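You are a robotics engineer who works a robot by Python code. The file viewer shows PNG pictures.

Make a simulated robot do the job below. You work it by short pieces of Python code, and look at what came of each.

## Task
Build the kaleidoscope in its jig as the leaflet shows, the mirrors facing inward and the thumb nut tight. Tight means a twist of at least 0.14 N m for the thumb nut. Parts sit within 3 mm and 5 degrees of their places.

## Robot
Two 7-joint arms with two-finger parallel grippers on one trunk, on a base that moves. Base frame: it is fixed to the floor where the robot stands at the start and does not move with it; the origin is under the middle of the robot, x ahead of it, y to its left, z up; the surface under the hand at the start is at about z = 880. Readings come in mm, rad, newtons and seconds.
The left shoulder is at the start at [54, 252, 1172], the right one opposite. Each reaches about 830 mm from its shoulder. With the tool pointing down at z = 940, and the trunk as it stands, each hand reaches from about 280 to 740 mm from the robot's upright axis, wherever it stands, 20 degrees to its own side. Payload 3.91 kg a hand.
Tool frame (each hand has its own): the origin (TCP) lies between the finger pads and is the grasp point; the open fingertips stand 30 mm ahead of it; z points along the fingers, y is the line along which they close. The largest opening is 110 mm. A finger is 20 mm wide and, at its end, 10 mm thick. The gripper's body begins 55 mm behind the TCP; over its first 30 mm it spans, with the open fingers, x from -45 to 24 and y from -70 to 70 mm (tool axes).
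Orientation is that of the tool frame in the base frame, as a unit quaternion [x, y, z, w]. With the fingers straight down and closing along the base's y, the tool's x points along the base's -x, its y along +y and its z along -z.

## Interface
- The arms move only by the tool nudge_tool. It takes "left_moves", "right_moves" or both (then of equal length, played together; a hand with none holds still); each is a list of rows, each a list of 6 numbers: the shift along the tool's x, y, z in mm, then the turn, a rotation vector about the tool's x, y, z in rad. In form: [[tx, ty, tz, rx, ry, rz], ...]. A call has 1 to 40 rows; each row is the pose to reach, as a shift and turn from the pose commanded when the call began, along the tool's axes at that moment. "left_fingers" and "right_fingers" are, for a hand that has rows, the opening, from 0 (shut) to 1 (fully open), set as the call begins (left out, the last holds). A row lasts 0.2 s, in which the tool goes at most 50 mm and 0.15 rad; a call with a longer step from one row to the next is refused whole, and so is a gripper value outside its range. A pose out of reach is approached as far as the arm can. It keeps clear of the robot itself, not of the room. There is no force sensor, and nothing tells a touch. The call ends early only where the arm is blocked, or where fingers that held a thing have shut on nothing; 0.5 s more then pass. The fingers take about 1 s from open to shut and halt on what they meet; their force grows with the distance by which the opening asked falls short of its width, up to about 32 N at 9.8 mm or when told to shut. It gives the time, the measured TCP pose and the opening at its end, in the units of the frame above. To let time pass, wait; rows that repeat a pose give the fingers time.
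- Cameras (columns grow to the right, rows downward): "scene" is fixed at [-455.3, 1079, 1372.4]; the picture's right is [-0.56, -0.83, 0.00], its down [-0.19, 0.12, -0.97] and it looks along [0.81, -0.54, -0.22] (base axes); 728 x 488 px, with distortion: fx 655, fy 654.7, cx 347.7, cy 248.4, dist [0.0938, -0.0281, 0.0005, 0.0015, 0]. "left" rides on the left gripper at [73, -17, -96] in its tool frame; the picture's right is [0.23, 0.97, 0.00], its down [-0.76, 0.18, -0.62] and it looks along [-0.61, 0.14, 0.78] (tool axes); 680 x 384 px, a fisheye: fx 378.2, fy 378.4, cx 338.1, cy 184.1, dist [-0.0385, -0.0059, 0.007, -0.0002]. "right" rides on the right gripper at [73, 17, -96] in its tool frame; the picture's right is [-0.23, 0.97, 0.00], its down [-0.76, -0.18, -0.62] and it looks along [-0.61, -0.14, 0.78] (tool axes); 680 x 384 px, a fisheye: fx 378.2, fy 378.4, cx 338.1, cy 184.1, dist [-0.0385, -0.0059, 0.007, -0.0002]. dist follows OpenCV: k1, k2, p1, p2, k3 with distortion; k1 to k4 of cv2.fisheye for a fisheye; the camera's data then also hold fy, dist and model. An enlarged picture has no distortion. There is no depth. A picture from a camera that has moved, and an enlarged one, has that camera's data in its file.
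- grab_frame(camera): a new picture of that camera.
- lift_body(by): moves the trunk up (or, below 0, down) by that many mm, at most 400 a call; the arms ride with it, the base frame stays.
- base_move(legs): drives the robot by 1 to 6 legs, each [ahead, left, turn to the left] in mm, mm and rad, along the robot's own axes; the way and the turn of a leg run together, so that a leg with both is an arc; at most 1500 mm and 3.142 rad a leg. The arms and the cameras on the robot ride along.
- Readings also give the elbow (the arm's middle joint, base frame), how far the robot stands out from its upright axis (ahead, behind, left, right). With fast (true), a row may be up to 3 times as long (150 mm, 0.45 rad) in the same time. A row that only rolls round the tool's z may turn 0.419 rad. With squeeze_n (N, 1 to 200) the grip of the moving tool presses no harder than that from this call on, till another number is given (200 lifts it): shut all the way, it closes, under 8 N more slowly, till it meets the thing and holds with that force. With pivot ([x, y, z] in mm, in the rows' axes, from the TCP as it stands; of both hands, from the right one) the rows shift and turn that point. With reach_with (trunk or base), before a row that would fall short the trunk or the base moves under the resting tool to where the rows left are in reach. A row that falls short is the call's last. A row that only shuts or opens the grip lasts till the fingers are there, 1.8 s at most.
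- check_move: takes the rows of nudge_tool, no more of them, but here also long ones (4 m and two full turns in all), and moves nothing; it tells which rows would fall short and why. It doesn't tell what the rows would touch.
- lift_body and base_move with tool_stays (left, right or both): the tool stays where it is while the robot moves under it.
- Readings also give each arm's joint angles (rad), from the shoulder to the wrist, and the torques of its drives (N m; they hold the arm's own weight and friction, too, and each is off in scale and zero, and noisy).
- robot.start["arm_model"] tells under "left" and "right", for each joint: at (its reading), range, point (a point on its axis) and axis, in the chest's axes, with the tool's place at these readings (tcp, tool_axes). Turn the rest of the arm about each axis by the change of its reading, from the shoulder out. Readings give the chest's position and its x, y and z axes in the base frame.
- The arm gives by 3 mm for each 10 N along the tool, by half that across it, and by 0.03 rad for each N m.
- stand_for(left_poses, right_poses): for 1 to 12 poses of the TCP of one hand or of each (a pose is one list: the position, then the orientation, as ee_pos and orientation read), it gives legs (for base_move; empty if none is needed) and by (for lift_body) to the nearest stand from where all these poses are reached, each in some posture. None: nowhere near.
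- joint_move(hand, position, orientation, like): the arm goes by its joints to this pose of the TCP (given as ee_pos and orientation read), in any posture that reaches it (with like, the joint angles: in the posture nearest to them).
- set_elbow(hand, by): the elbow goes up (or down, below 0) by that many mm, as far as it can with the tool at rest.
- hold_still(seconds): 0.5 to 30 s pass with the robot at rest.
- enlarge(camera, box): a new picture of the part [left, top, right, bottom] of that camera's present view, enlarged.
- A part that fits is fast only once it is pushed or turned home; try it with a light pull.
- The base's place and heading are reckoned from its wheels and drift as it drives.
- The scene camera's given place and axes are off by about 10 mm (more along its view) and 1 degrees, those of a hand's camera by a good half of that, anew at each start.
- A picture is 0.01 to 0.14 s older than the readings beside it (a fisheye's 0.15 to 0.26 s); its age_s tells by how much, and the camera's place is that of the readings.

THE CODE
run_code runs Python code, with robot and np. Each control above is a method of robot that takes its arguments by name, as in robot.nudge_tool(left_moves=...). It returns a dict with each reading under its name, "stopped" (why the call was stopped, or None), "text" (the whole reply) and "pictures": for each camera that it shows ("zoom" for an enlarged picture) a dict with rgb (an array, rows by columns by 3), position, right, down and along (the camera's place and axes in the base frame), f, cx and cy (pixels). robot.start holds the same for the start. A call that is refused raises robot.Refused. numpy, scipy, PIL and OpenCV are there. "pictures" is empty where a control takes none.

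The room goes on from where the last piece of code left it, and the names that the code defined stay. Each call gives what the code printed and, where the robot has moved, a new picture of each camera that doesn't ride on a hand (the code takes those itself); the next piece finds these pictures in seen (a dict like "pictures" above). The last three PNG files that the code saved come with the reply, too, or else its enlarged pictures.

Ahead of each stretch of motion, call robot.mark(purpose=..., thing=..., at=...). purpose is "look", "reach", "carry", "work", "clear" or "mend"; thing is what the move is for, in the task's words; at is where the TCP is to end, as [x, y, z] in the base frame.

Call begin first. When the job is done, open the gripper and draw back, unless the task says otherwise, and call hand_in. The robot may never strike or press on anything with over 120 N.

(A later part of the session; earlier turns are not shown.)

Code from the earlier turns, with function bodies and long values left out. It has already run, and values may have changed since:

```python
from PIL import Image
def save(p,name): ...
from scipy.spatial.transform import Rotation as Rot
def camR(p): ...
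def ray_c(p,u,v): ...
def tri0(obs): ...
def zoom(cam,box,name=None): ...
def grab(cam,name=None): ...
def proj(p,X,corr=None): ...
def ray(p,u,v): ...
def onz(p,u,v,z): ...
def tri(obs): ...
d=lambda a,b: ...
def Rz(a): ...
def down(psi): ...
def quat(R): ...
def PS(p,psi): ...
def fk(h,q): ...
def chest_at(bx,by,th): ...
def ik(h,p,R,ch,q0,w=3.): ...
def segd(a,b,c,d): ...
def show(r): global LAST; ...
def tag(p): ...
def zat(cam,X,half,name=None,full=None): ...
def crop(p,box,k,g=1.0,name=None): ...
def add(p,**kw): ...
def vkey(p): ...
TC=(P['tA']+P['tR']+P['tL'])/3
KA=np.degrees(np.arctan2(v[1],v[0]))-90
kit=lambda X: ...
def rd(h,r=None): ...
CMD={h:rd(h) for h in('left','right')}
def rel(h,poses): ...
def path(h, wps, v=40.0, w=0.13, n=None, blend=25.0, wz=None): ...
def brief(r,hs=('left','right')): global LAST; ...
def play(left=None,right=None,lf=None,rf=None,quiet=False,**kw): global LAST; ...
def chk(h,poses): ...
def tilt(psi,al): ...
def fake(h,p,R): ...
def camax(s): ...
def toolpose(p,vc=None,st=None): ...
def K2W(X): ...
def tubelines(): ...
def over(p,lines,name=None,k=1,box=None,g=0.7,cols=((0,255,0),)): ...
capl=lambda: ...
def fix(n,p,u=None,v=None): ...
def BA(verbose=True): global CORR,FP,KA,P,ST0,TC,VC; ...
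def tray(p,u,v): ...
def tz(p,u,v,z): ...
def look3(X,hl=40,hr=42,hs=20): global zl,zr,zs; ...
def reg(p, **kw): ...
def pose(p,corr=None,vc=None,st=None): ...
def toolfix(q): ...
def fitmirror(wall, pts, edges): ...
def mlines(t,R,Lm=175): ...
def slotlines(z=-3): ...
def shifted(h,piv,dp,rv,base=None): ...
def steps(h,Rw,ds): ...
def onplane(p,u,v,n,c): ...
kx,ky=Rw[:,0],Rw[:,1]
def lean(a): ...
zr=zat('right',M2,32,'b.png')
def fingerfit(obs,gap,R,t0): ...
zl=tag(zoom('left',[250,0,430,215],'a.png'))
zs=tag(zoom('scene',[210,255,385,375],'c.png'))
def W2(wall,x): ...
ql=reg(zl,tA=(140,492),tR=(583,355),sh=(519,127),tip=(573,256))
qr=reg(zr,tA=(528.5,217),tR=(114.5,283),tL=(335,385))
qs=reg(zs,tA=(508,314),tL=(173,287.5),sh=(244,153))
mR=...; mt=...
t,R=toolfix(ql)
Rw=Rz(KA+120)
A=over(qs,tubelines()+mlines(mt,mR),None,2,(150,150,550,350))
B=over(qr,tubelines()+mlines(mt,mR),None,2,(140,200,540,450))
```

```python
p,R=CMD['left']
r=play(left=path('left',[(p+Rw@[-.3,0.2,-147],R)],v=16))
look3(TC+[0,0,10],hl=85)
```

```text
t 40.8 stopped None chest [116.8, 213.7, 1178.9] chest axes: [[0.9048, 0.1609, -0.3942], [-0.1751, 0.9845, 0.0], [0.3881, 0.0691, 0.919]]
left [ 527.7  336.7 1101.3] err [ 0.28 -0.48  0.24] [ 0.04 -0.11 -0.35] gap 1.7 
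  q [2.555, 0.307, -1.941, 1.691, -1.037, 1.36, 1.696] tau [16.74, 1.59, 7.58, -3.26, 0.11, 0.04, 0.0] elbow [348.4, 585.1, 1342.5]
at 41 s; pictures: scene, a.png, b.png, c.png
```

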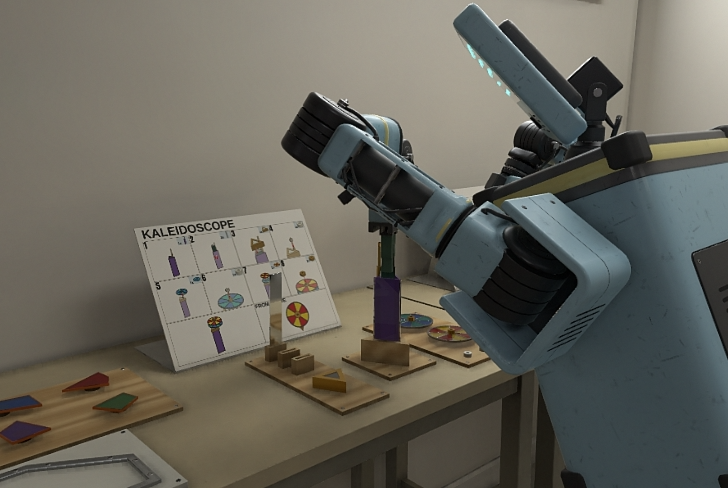

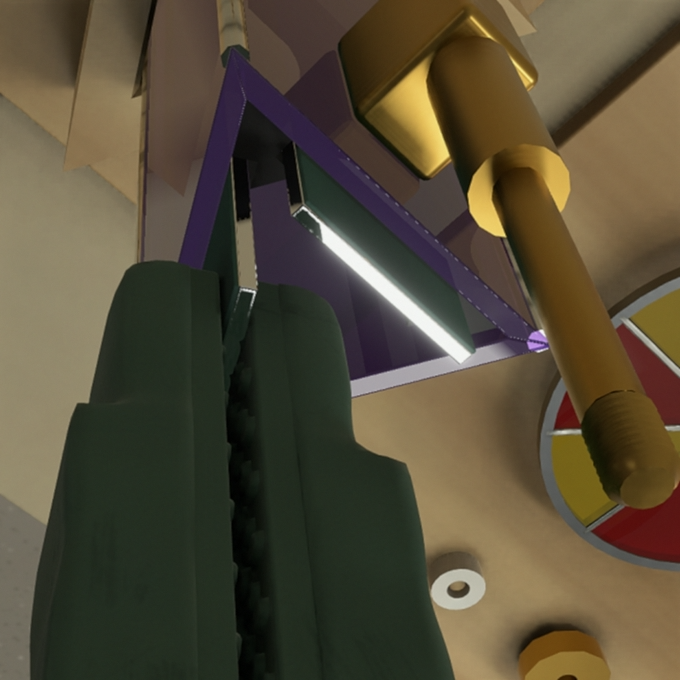

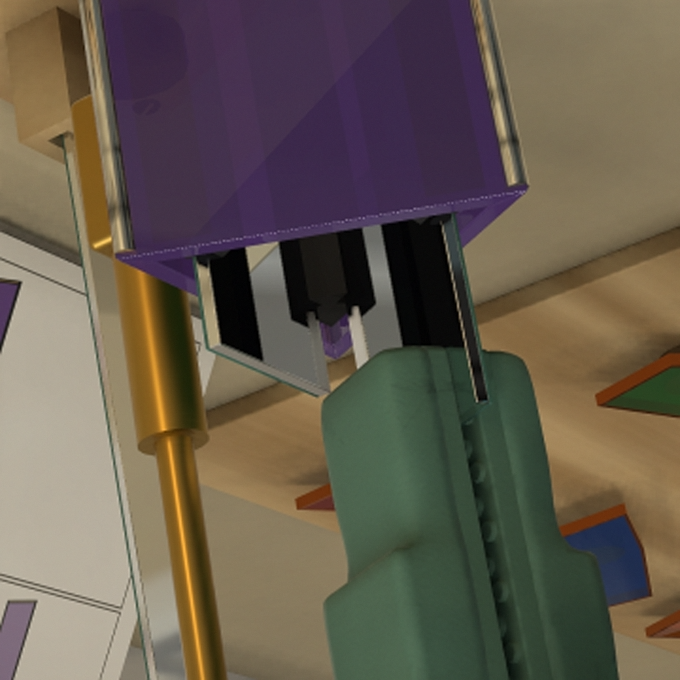

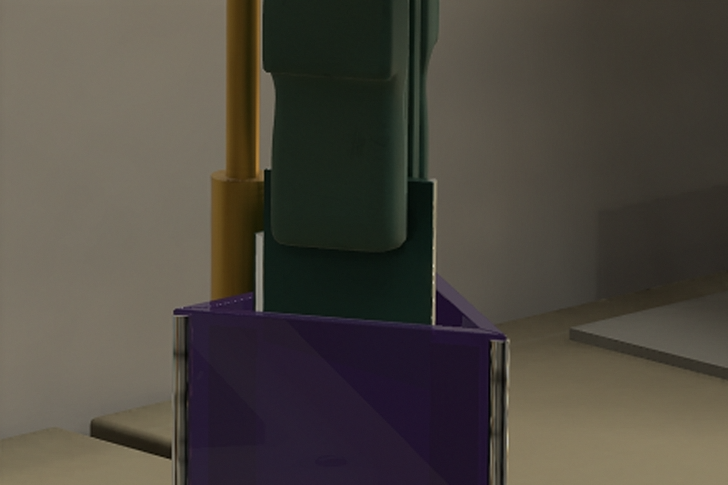

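```python
r=play(left=steps('left',Rw,[[0,0,-3],[0,0,-6.5],[0,0,-9],[0,0,-10.5],[0,0,-11.3]]))
look3(TC+[0,0,10],hl=85)
```

```text
t 42.1 stopped None chest [116.8, 213.7, 1178.9] chest axes: [[0.9048, 0.1609, -0.3942], [-0.1751, 0.9846, 0.0], [0.3881, 0.069, 0.919]]
left [ 527.8  336.3 1089.7] err [ 0.38 -0.88 -0.06] [ 0.04 -0.11 -0.35] gap 1.7 
  q [2.538, 0.305, -1.95, 1.702, -1.054, 1.339, 1.705] tau [16.96, 1.01, 7.61, -3.23, -0.08, -0.01, 0.05] elbow [355.3, 586.5, 1338.3]
at 42 s; pictures: scene, a.png, b.png, c.png
```

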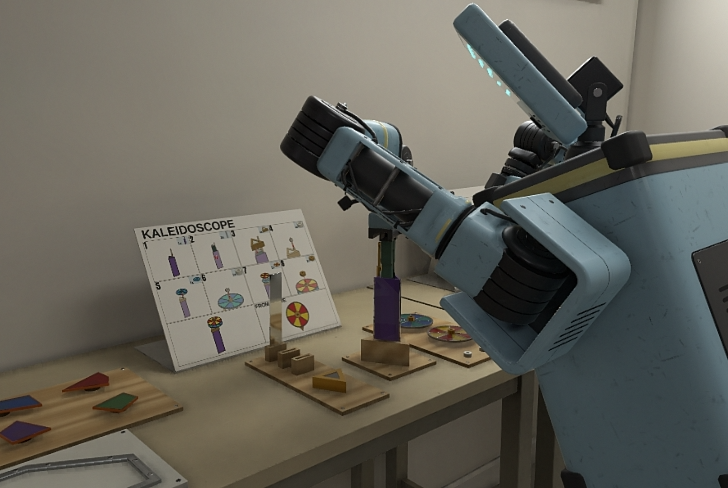

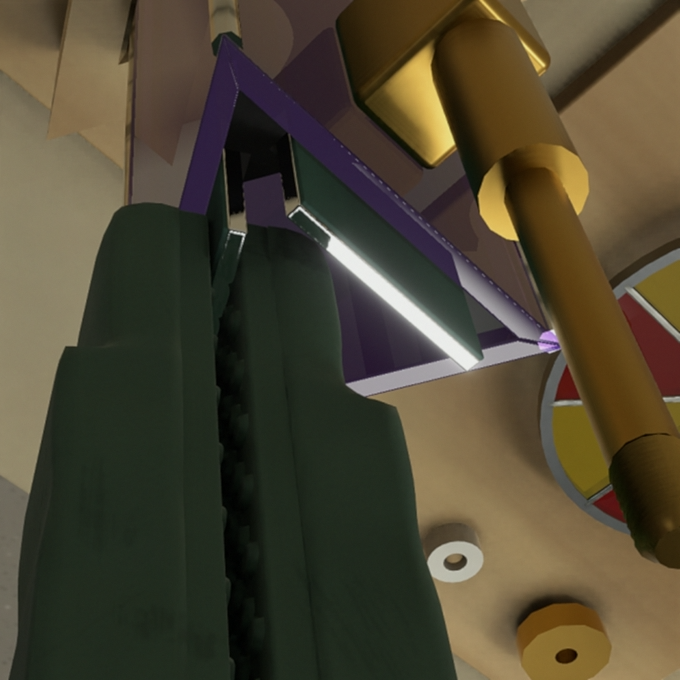

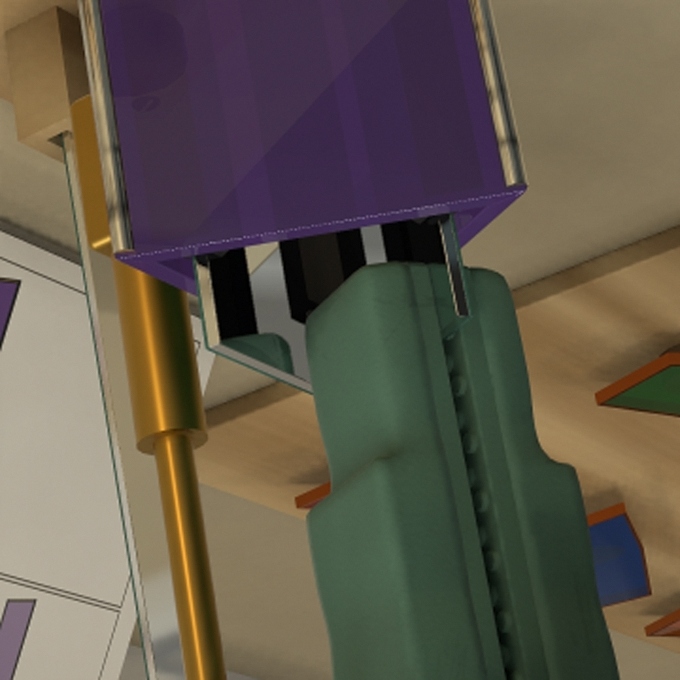

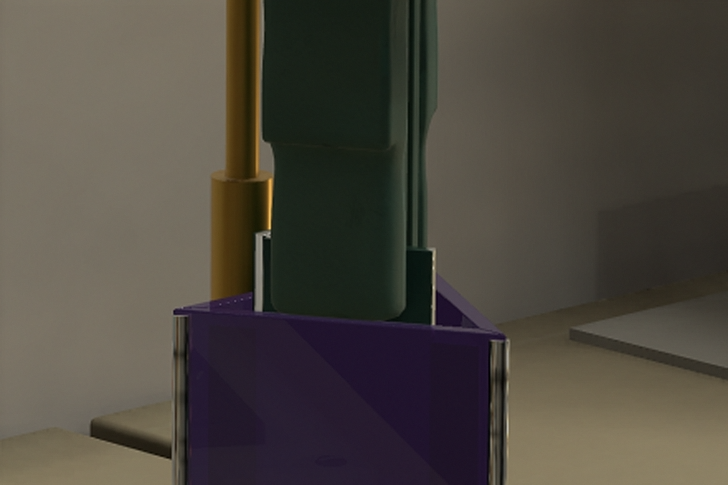

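```python
SEAT2=CMD['left']
p,R=CMD['left']
robot.mark(purpose='clear',thing='second mirror',at=[float(x) for x in p+[0,0,24]])
r=play(left=[CMD['left']],lf=6,quiet=True); print(r['left_finger_gap'])
r=play(left=steps('left',Rw,[[0.2,0,4],[0.3,0,13],[.3,0,24]]),quiet=True); print(r['left_finger_gap'])
M3=(P['M3R']+P['M3L'])/2
Rg=lean(-1.2)@down(KA+90); g3=M3+1.5*kx-Rg[:,2]*21+[0,2.7,-1.1]
p,R=CMD['left']
pa=path('left',[(p+Rw@[25,-4,25],down(KA+195)),(g3-Rg[:,2]*45,Rg),(g3-Rg[:,2]*3,Rg)],v=28,w=0.14,blend=18)+[(g3,Rg)]
c=robot.check_move(left_moves=rel('left',pa)); print(c['text'])
zr=zat('right',TC+[0,0,8],42,'b.png')
if c['text'].startswith('every'):
    robot.mark(purpose='reach',thing='third mirror',at=[float(x) for x in g3])
    r=play(left=pa,lf=18)
    zl=zat('left',M3,100,'a.png'); zs=zat('scene',M3,20,'c.png')
```

```text
5.5
5.5
every row is in reach
t 48.1 stopped None chest [116.8, 213.7, 1179.1] chest axes: [[0.905, 0.161, -0.3938], [-0.1751, 0.9845, 0.0], [0.3877, 0.069, 0.9192]]
left [ 658.   515.5 1085.5] err [ 0.02 -0.56  0.05] [-0.09  0.22 -0.09] gap 18.1 
  q [2.265, 0.438, -1.782, 1.112, -1.309, 1.597, -0.963] tau [21.07, -0.17, 7.49, -1.49, -0.03, -0.07, 0.06] elbow [368.3, 629.5, 1256.4]
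at 48 s; pictures: scene, b.png, a.png, c.png
```

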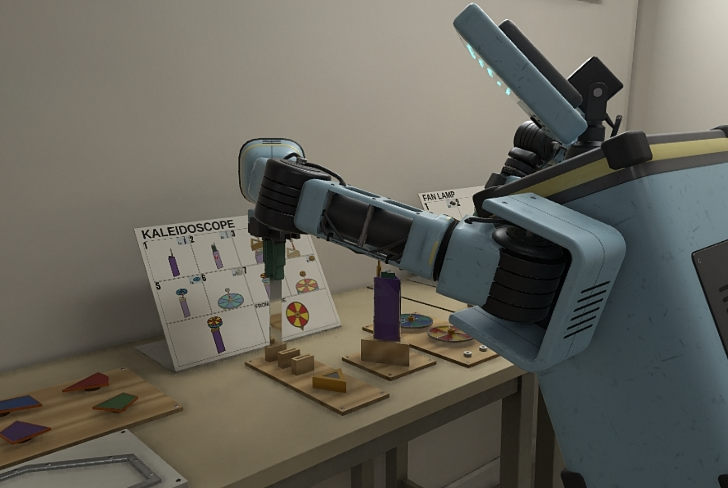

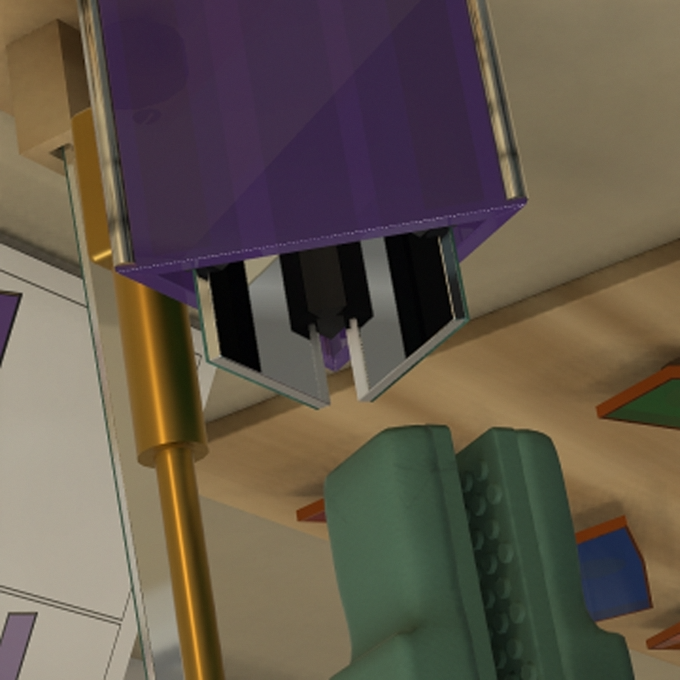

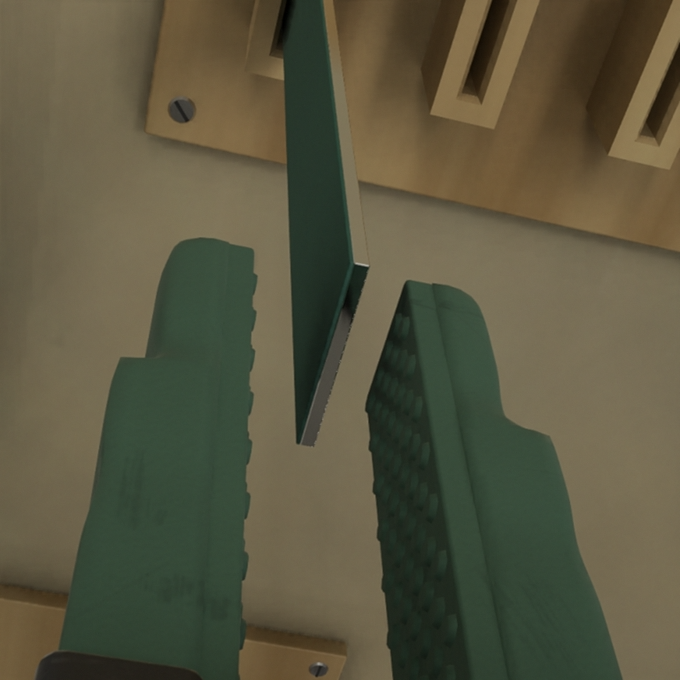

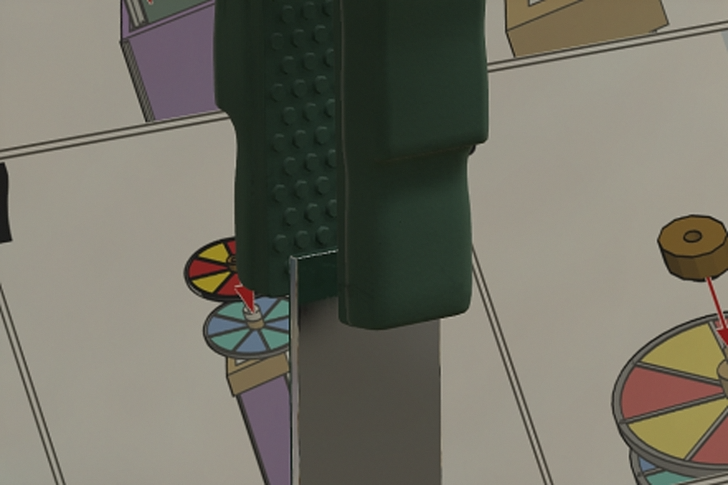

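```python
for z in (20,21,22): print(tz(zl,361.5,265,z),tz(zl,305.5,444.5,z))
c3=(tz(zl,361.5,265,21)+tz(zl,305.5,444.5,21))/2
if abs(c3[0])<1.0 and 0.3<c3[1]<3:
    r=play(left=[CMD['left']],lf=0,squeeze_n=14)
    p0,R0c=CMD['left']; Rv=down(KA-30); off=np.array([-1.0,1.2,0])
    hov=W2(240,[11.5,0,204.5])+off
    pa=path('left',[(p0-R0c[:,2]*60,R0c),(K2W([-2,70,222]),down(KA-10)),(hov+[0,0,17],Rv),(hov+[0,0,3],Rv)],v=26,w=0.14,blend=20)+[(hov+[0,0,.8],Rv),(hov,Rv)]
    for q,Q in pa: print(kit(q+Q[:,2]*198),round(np.degrees(np.arctan2(Q[1,1],Q[0,1]))-90))
    chk('left',pa)
```

```text
[15.64  1.76 20.  ] [-11.61   1.52  20.  ]
[15.11  1.95 21.  ] [-12.36   1.72  21.  ]
[14.58  2.15 22.  ] [-13.11   1.91  22.  ]
at 48 s; pictures: none, as the robot has not moved
```

```python
p,R=CMD['left']
r=play(left=[(p+R@[1.1,.3,0],R)],quiet=True)
r=play(left=[CMD['left']],lf=0,squeeze_n=14)
p0,R0c=CMD['left']; Rv=down(KA-30); off=np.array([-1.0,1.2,0])
hov=W2(240,[11.5,0,204.5])+off
pa=path('left',[(p0-R0c[:,2]*60,R0c),(K2W([-8,70,224]),down(KA-10)),(hov+[0,0,19],Rv),(hov+[0,0,3],Rv)],v=26,w=0.14,blend=20)+[(hov+[0,0,.8],Rv),(hov,Rv)]
for q,Q in pa: print(kit(q+Q[:,2]*198),round(np.degrees(np.arctan2(Q[1,1],Q[0,1]))-90))
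chk('left',pa)
zl=tag(zoom('left',[250,0,430,215],'a.png'))
```

```text
t 49.7 stopped None chest [116.7, 213.7, 1179.1] chest axes: [[0.905, 0.161, -0.3938], [-0.1751, 0.9846, 0.0], [0.3877, 0.069, 0.9192]]
left [ 657.4  514.6 1085.6] err [-0.43 -0.33  0.15] [-0.09  0.22 -0.09] gap 1.5 
  q [2.265, 0.438, -1.782, 1.117, -1.309, 1.597, -0.96] tau [21.08, -0.53, 7.29, -1.67, -0.03, -0.03, 0.01] elbow [368.4, 633.1, 1254.9]
[ 149.75  171.04 -159.8 ] -262
[ 149.34  171.04 -140.06] -262
[ 147.67  170.25 -116.87] -262
[ 139.58  164.92 -101.75] -268
[127.69 157.   -91.41] 84
[115.78 149.11 -81.08] 76
[103.84 141.26 -70.75] 69
[ 91.88 133.46 -60.42] 61
[ 79.91 125.71 -50.09] 54
[ 67.93 118.   -39.76] 46
[ 55.96 110.34 -29.43] 38
[ 43.99 102.73 -19.1 ] 31
[32.04 95.16 -8.77] 23
[20.11 87.64  1.56] 16
[ 8.2  80.15 11.9 ] 8
[-2.94 71.67 21.59] 0
[-7.6  54.17 25.8 ] -6
[-7.27 29.65 25.74] -13
[-6.83  4.98 25.59] -19
[-6.58 -8.6  19.33] -22
[-6.58 -8.64  9.5 ] -22
[-6.58 -8.64  7.3 ] -22
[-6.58 -8.64  6.5 ] -22
every row is in reach
at 50 s; pictures: scene, a.png
```

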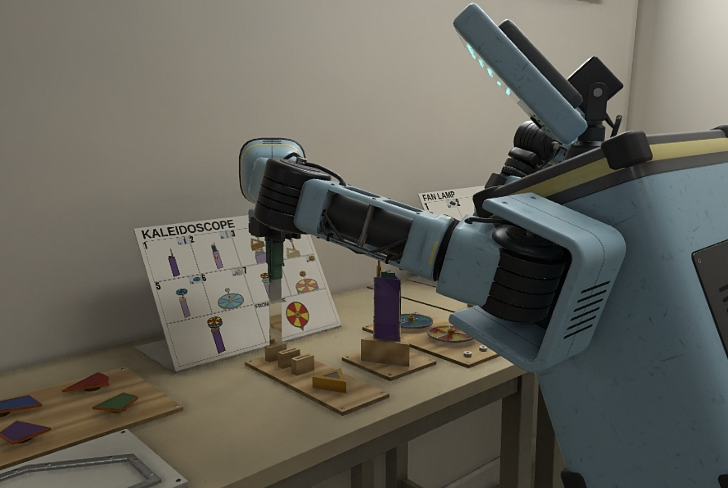

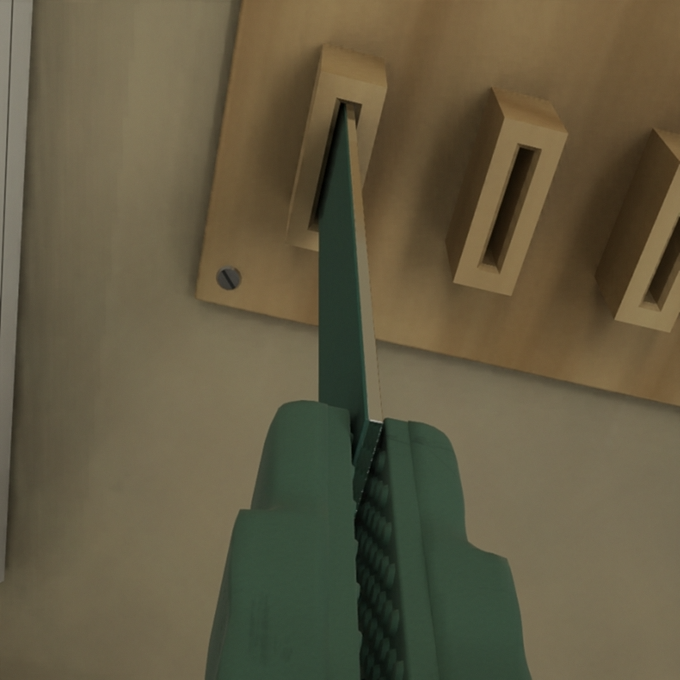

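```python
robot.mark(purpose='carry',thing='third mirror',at=[float(x) for x in W2(240,[11.4,0,33])])
r=play(left=pa); look3(TC+[0,0,6],hl=42)
```

```text
t 54.6 stopped None chest [117.5, 212.1, 1180.7] chest axes: [[0.9056, 0.1611, -0.3923], [-0.1751, 0.9846, 0.0], [0.3862, 0.0686, 0.9199]]
left [ 531.2  316.  1262. ] err [ 0.86 -0.79  0.34] [-0.02 -0.11  0.31] gap 1.7 
  q [2.529, 0.208, -1.499, 1.325, -1.073, 1.862, -2.492] tau [16.91, 2.65, 6.89, -2.61, 0.0, -0.02, 0.06] elbow [359.4, 551.1, 1348.4]
at 55 s; pictures: scene, a.png, b.png, c.png
```

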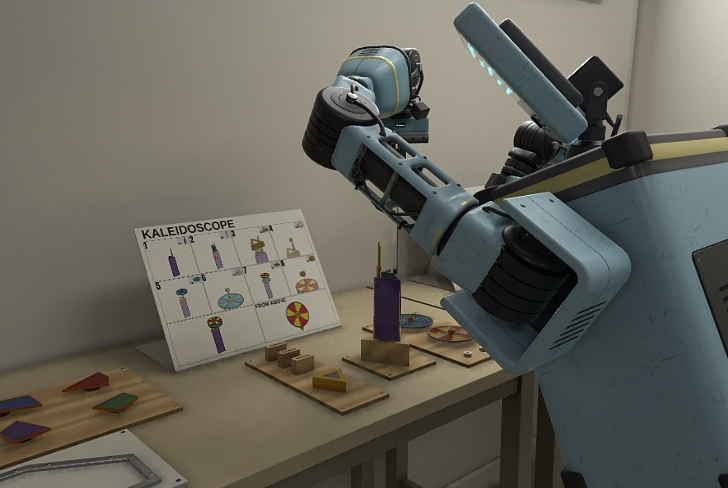

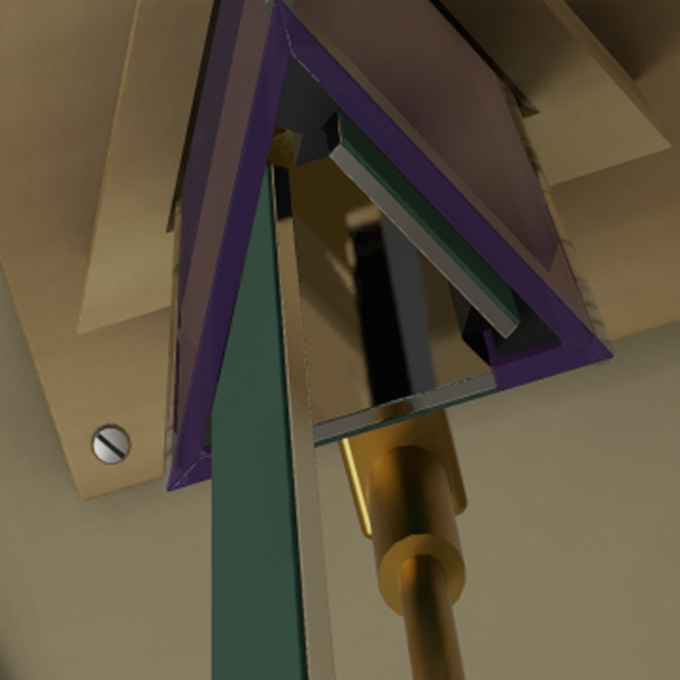

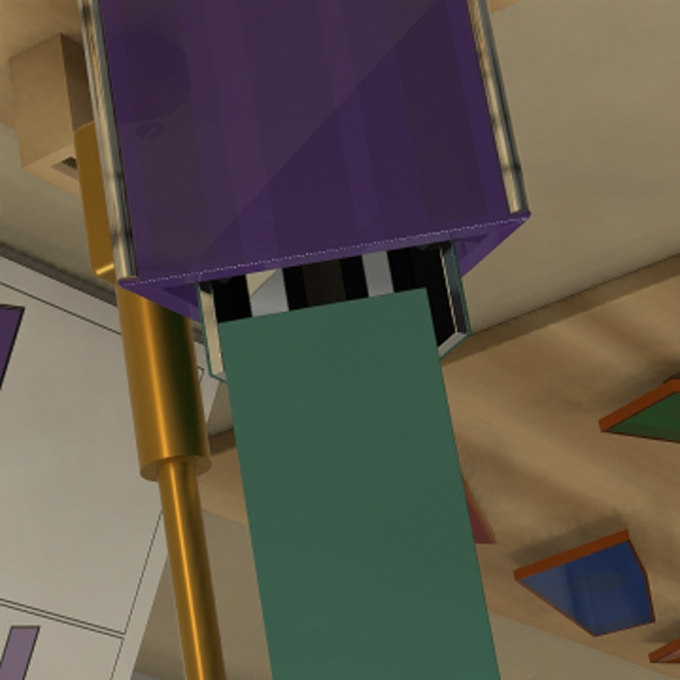

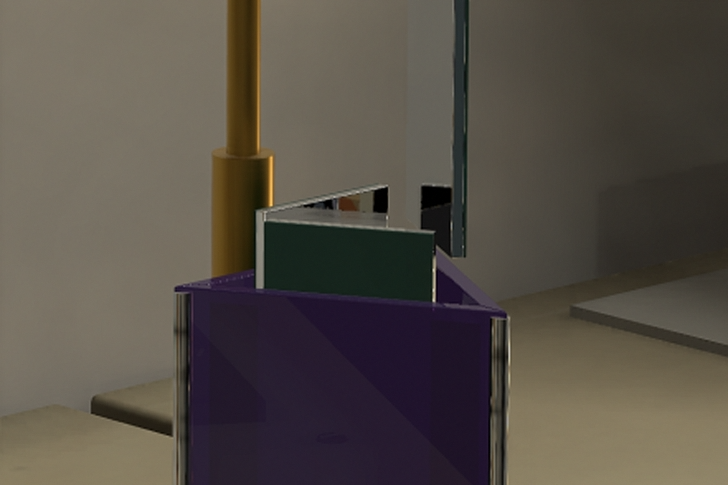

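```python
ql=reg(zl,tA=(277,0),tR=(167,492),tL=(614,355),j3=(111,444),sh=(421,577)); qr=reg(zr,tA=(532,217),tR=(118,284),sh=(176,468)); qs=reg(zs,tA=(508,314),tL=(173,287.5),sh=(244,153))
mt,mR=fitmirror(240,[(ql,1,-1,0,268,163),(ql,-1,-1,0,287,168),(qr,1,1,0,217,323),(qr,1,-1,0,426,288),(qs,-1,-1,0,451,256),(qs,1,-1,0,466,256)],
 [(ql,1,-1,304,679),(ql,-1,-1,335,679),(ql,1,1,211,679),(ql,1,1,212,430),(qr,1,1,272,679),(qr,1,-1,499,679),(qs,-1,-1,452,0),(qs,1,-1,468,0),(qs,-1,1,407,0)])
t,R=toolfix(ql); Rw=Rz(KA+240); print('tool',Rw.T@(t-TC),t-CMD['left'][0],np.degrees(Rot.from_matrix(R@CMD['left'][1].T).as_rotvec()),'bottom in tool',R.T@(mt-t))
_=over(ql,tubelines()+slotlines()+mlines(mt,mR),'a.png',2,(130,0,630,510),0.6)
```

```text
left reg [ 0.24 -1.63  3.24] [-0.13  0.05 -0.06] [0.22 0.11 0.17 0.16 0.14]
right reg [-1.15  0.46  0.37] [-0.08 -0.63  0.53] [0.21 0.12 0.58]
scene reg [ 0.26 -0.01 -0.29] [-0.    0.    0.01] [0.06 0.11 0.45]
bottom (n,t,z) [11.95  1.36  6.3 ] rot deg [ 0.3  -0.09 -0.04] half width 13.987180520296256 
res [0.29 0.23 0.18 0.24 0.22 0.27] [-0.1  -0.01 -0.23 -0.21  0.19  0.07  0.49 -0.02  0.38]
tool [ 11.68  -0.05 205.66] [ 0.89 -1.35  1.16] [-0.16 -0.12  0.18] bottom in tool [ -0.82   0.09 199.36]
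at 55 s; pictures: a.png
```

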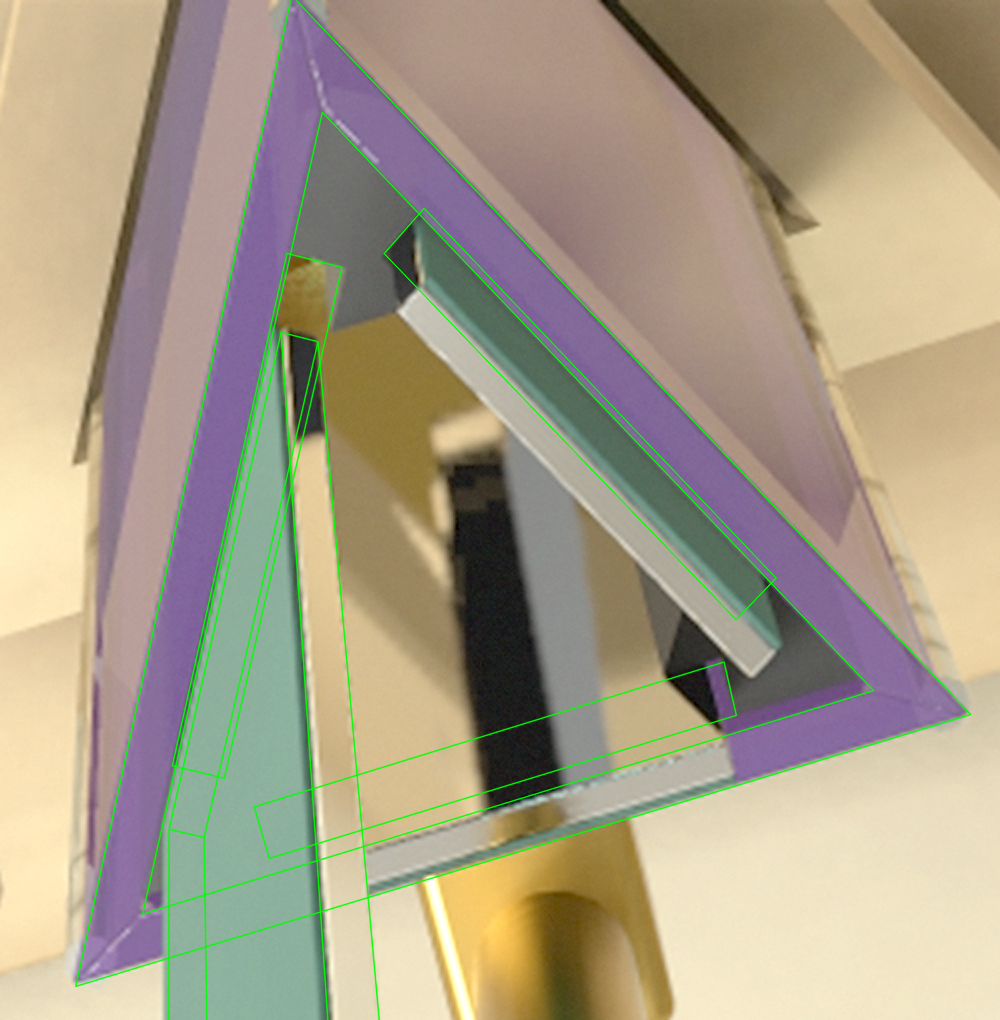

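```python
r=play(left=steps('left',Rw,[[-.4,-.7,-1.5],[-.75,-1.25,-4],[-.75,-1.25,-6.1],[-.75,-1.25,-7.2],[-.75,-1.25,-7.6]]))
look3(TC+[0,0,6],hl=42)
```

```text
t 55.7 stopped None chest [117.5, 212.2, 1180.7] chest axes: [[0.9056, 0.1611, -0.3923], [-0.1751, 0.9846, 0.0], [0.3862, 0.0687, 0.9199]]
left [ 529.6  317.1 1253.7] err [ 0.13 -0.86 -0.36] [-0.02 -0.11  0.31] gap 1.7 
  q [2.517, 0.22, -1.501, 1.356, -1.077, 1.848, -2.48] tau [16.95, 2.36, 7.0, -2.48, -0.06, -0.01, 0.04] elbow [360.1, 558.3, 1346.2]
at 56 s; pictures: scene, a.png, b.png, c.png
```

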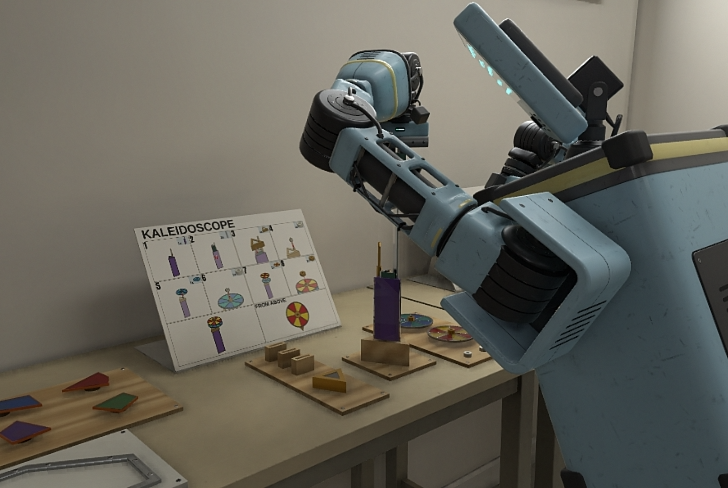

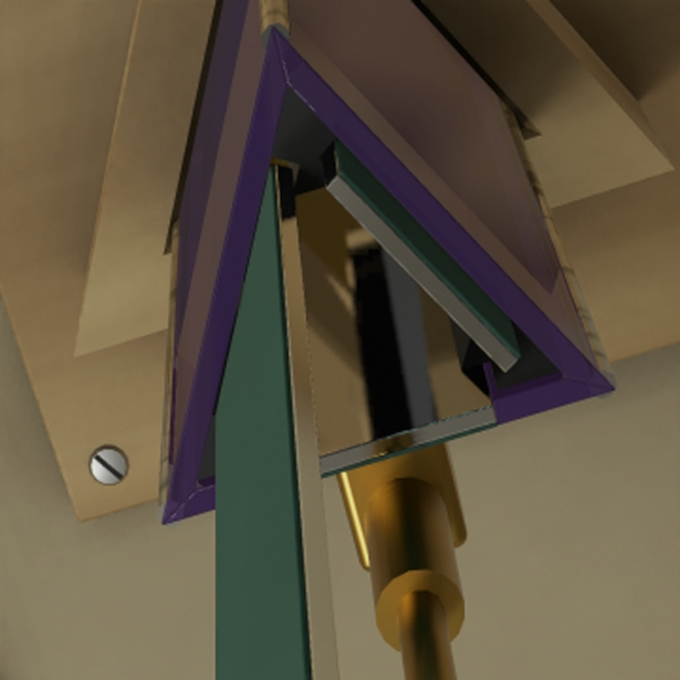

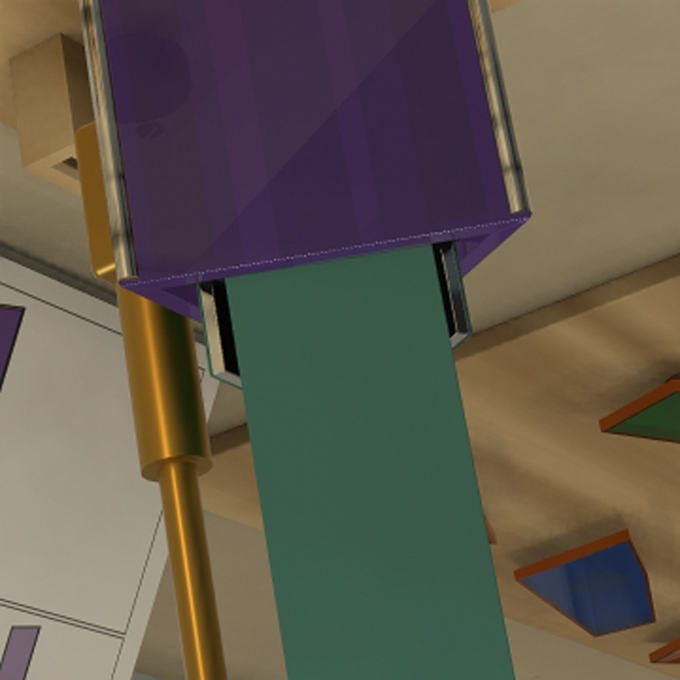

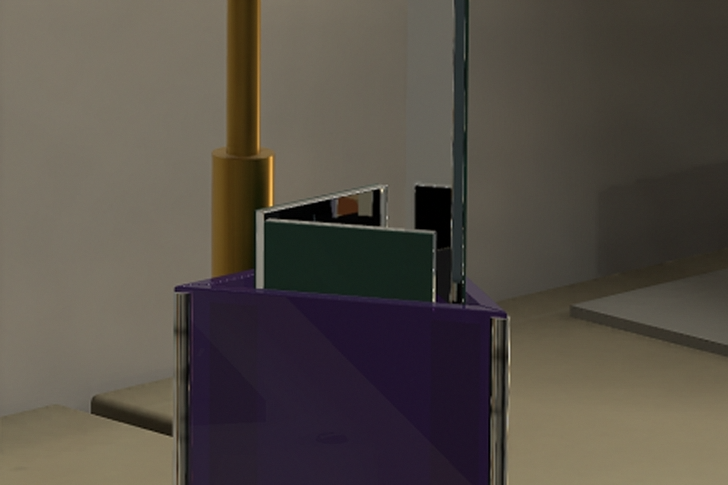

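```python
r=play(left=steps('left',Rw,[[0,.3,-.5],[0,.3,-1.4],[0,.3,-2.8],[0,.3,-4.2],[0,.3,-5.4]]))
look3(TC+[0,0,6],hl=42)
```

```text
t 57.0 stopped None chest [117.5, 212.1, 1180.7] chest axes: [[0.9056, 0.1611, -0.3922], [-0.1751, 0.9846, 0.0], [0.3862, 0.0687, 0.9199]]
left [ 529.6  317.8 1249.7] err [-0.15 -0.05  1.04] [-0.02 -0.11  0.31] gap 1.7 
  q [2.508, 0.225, -1.503, 1.372, -1.084, 1.84, -2.473] tau [16.9, 2.17, 7.09, -2.66, 0.0, 0.01, 0.06] elbow [362.4, 557.9, 1345.1]
at 57 s; pictures: scene, a.png, b.png, c.png
```

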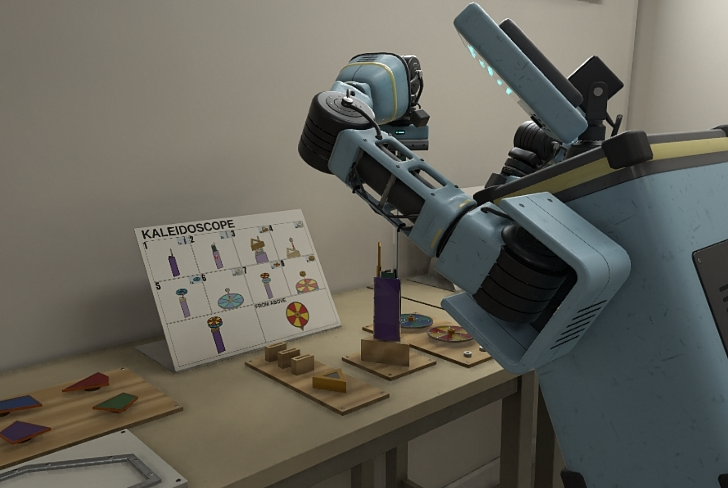

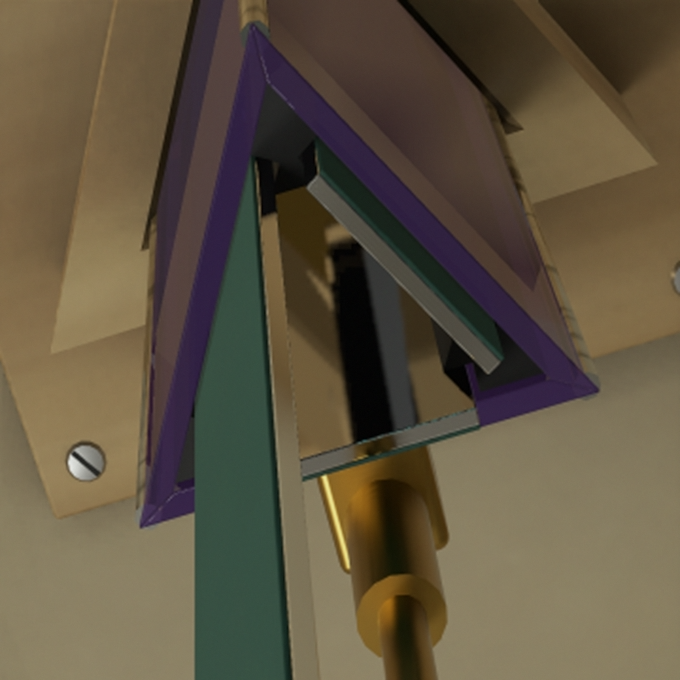

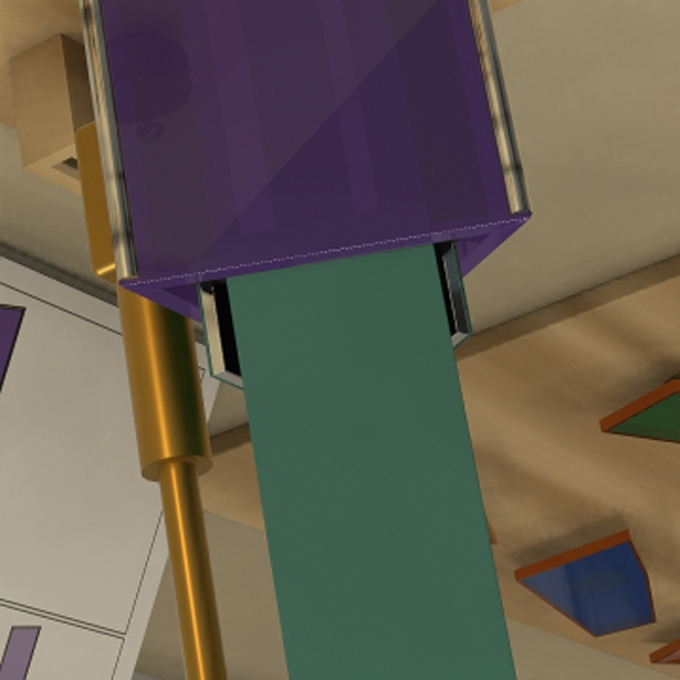

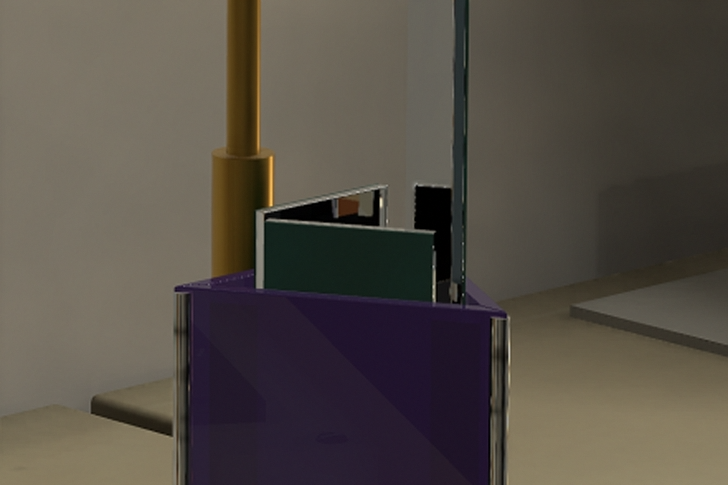

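```python
p,R=CMD['left']; e=p+Rw@[0,.8,0]
pa=path('left',[(e+[0,0,-147],R)],v=16)+[(e+[0,0,-147-z],R) for z in (4,7.3,9.6,10.9,11.5)]
r=play(left=pa)
look3(TC+[0,0,10],hl=85)
```

```text
t 60.5 stopped None chest [117.5, 212.2, 1180.6] chest axes: [[0.9056, 0.1611, -0.3924], [-0.1751, 0.9845, 0.0], [0.3863, 0.0688, 0.9198]]
left [ 531.3  316.7 1091.3] err [ 0.81 -0.84  1.14] [-0.02 -0.11  0.31] gap 1.7 
  q [2.299, 0.302, -1.651, 1.66, -1.262, 1.562, -2.36] tau [17.47, 1.36, 8.48, -1.75, -0.05, -0.16, 0.05] elbow [385.4, 589.6, 1273.4]
at 61 s; pictures: scene, a.png, b.png, c.png
```

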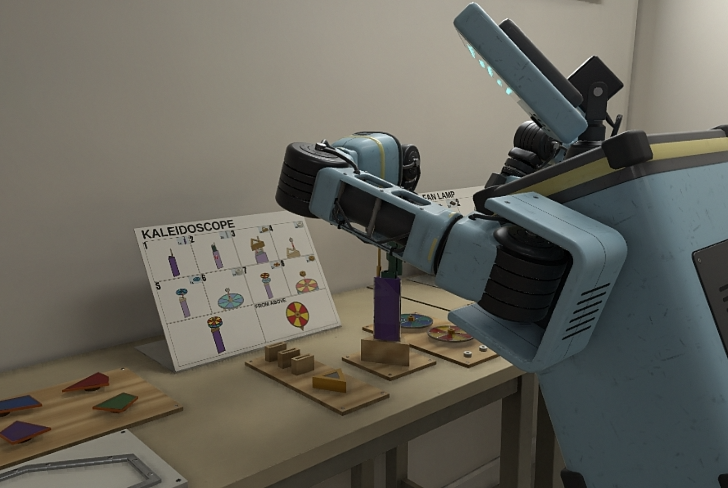

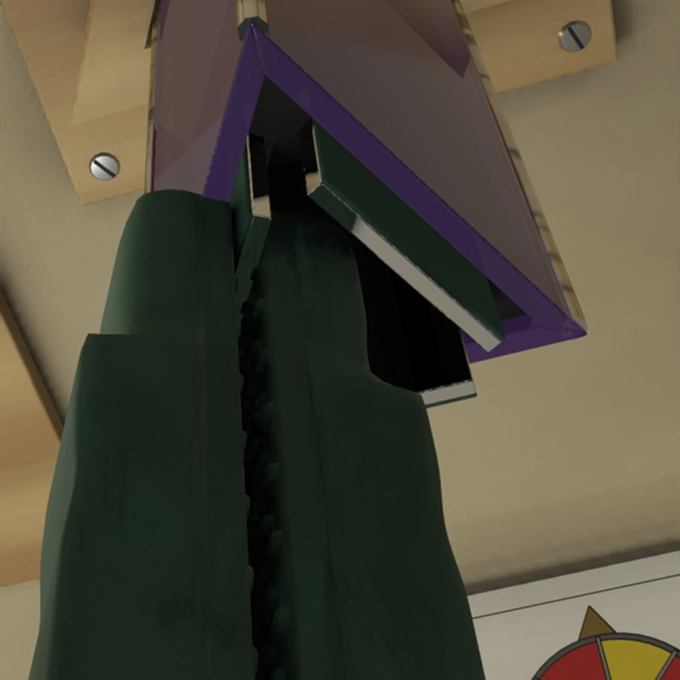

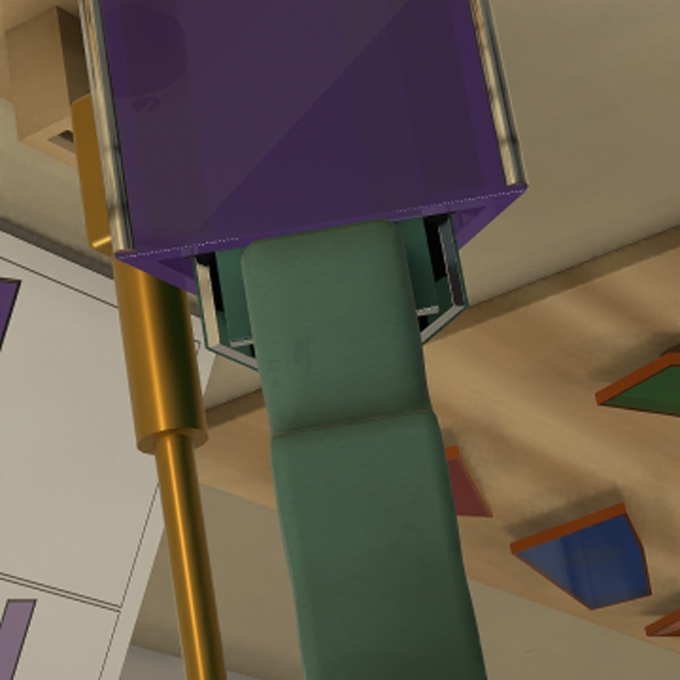

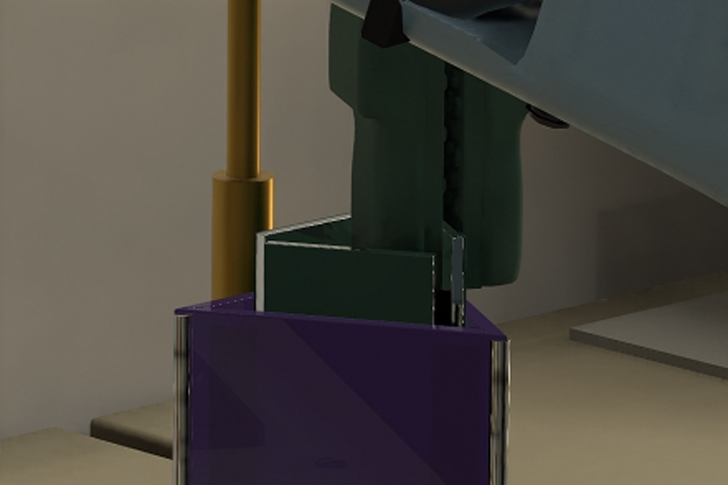

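```python
r=play(left=steps('left',Rw,[[-.2,0,-1.4],[-.3,0,-2.3]]))
p,R=CMD['left']
robot.mark(purpose='clear',thing='third mirror',at=[float(x) for x in p+[0,0,24]])
r=play(left=[CMD['left']],lf=5.5,quiet=True); print(r['left_finger_gap'])
r=play(left=steps('left',Rw,[[0.2,0,4],[0.3,0,13],[.3,0,24]]),quiet=True); print(r['left_finger_gap'])
look3(TC+[0,0,10],hl=85)
CC=(P['cA']+P['cR']+P['cL'])/3
CA=np.mean([(np.degrees(np.arctan2(*(P[n]-CC)[1::-1]))-a+180)%360-180 for n,a in(('cA',180),('cR',-60),('cL',60))]); print(CC,CA,[np.linalg.norm(P[n]-CC) for n in('cA','cR','cL')],P['m1'],kit(P['sh']),kit(P['tip']))
```

```text
t 61.0 stopped None chest [117.5, 212.2, 1180.6] chest axes: [[0.9056, 0.161, -0.3924], [-0.1751, 0.9846, 0.0], [0.3863, 0.0687, 0.9198]]
left [ 530.6  316.6 1088.7] err [-0.   -1.22  0.84] [-0.02 -0.11  0.31] gap 1.7 
  q [2.295, 0.302, -1.651, 1.663, -1.265, 1.559, -2.358] tau [17.56, 1.11, 8.29, -1.85, -0.06, -0.14, 0.06] elbow [379.4, 592.5, 1274.5]
5.4
5.4
[482.69 491.32 908.83] 5.4474794564790345 [np.float64(37.295139615385935), np.float64(37.45054144073072), np.float64(37.42857378614473)] [409.67 434.36 888.35] [28.97 -0.06 16.05] [28.59 -0.09 65.34]
at 63 s; pictures: scene, a.png, b.png, c.png
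```

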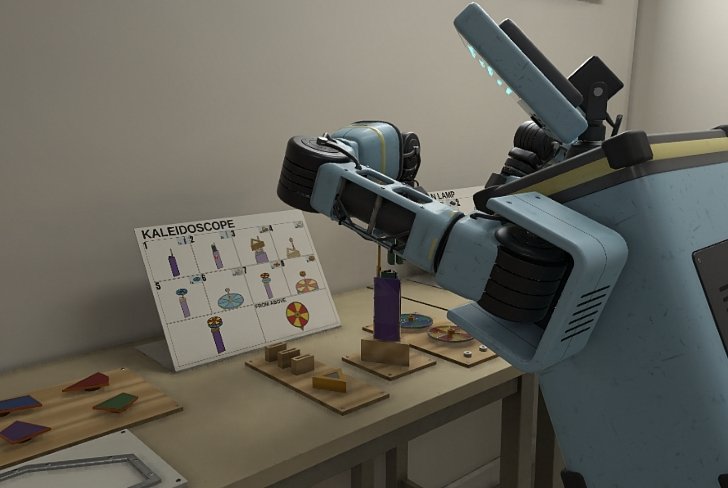

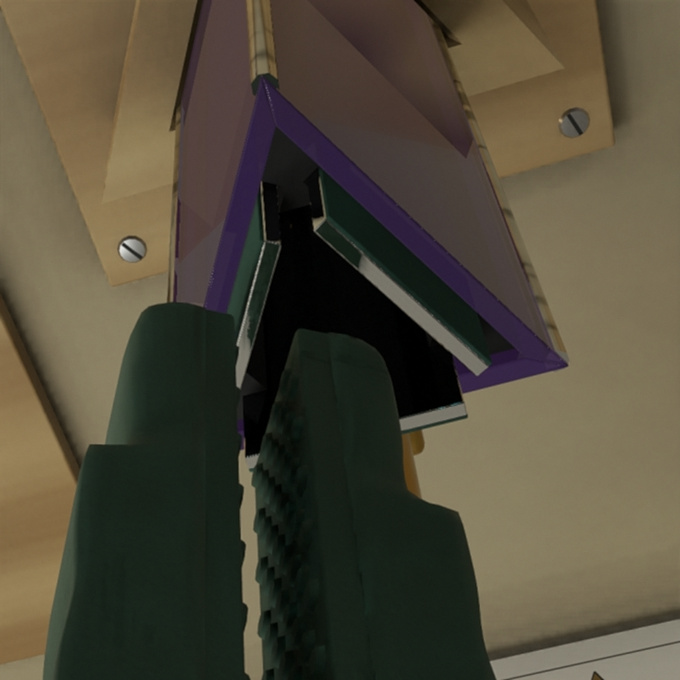

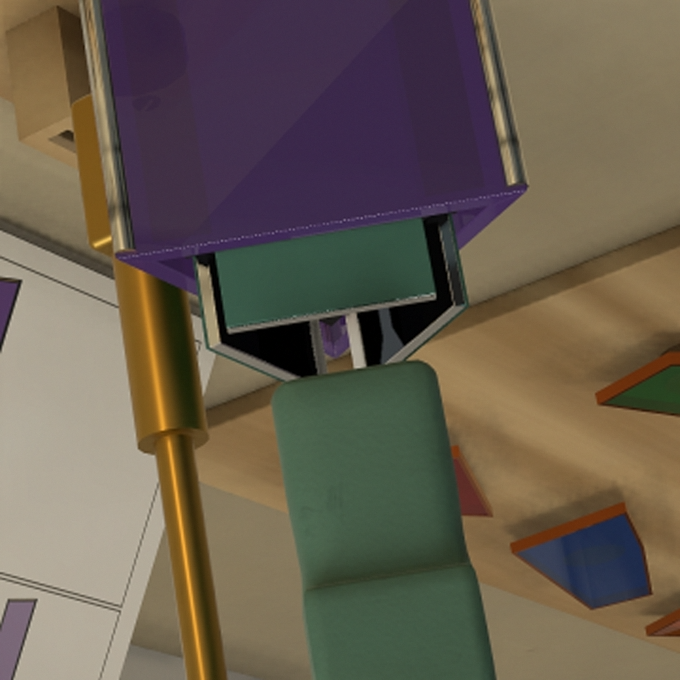

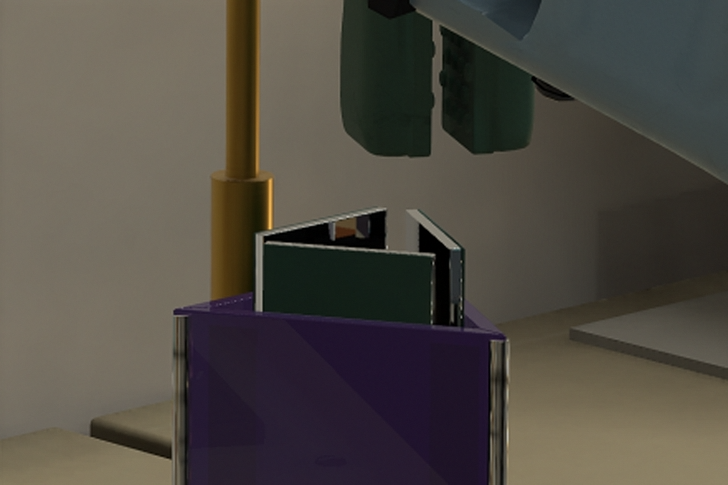

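```python
Rg=down(CA-30); gc=CC+Rg[:,1]*9.35+[0,0,16.5]+[-.6,1.5,-.5]
p,R=CMD['left']
pa=path('left',[(K2W([-42,45,62]),R),(gc+[0,0,75],Rg),(gc+[0,0,3],Rg)],v=32,blend=28)+[(gc,Rg)]
c=robot.check_move(left_moves=rel('left',pa)); print(c['text'])
if c['text'].startswith('every'):
    robot.mark(purpose='reach',thing='cap',at=[float(x) for x in gc])
    r=play(left=pa,lf=76)
    zl=tag(zoom('left',[215,45,465,250],'a.png')); zs=zat('scene',CC,25,'c.png'); zr=zat('right',CC,35,'b.png')
```

```text
every row is in reach
t 65.7 stopped None chest [117.6, 212.2, 1180.2] chest axes: [[0.9053, 0.161, -0.3931], [-0.1751, 0.9845, -0.0001], [0.387, 0.0689, 0.9195]]
left [487.7 500.5 925.3] err [ 1.73 -0.83  0.47] [-0.11  0.02 -0.27] gap 75.5 
  q [2.056, 0.831, -1.85, 1.979, -1.606, 1.347, -2.604] tau [15.49, -0.71, 7.96, 0.16, -0.03, 0.02, 0.02] elbow [295.3, 730.7, 1184.7]
at 66 s; pictures: scene, a.png, c.png, b.png
```

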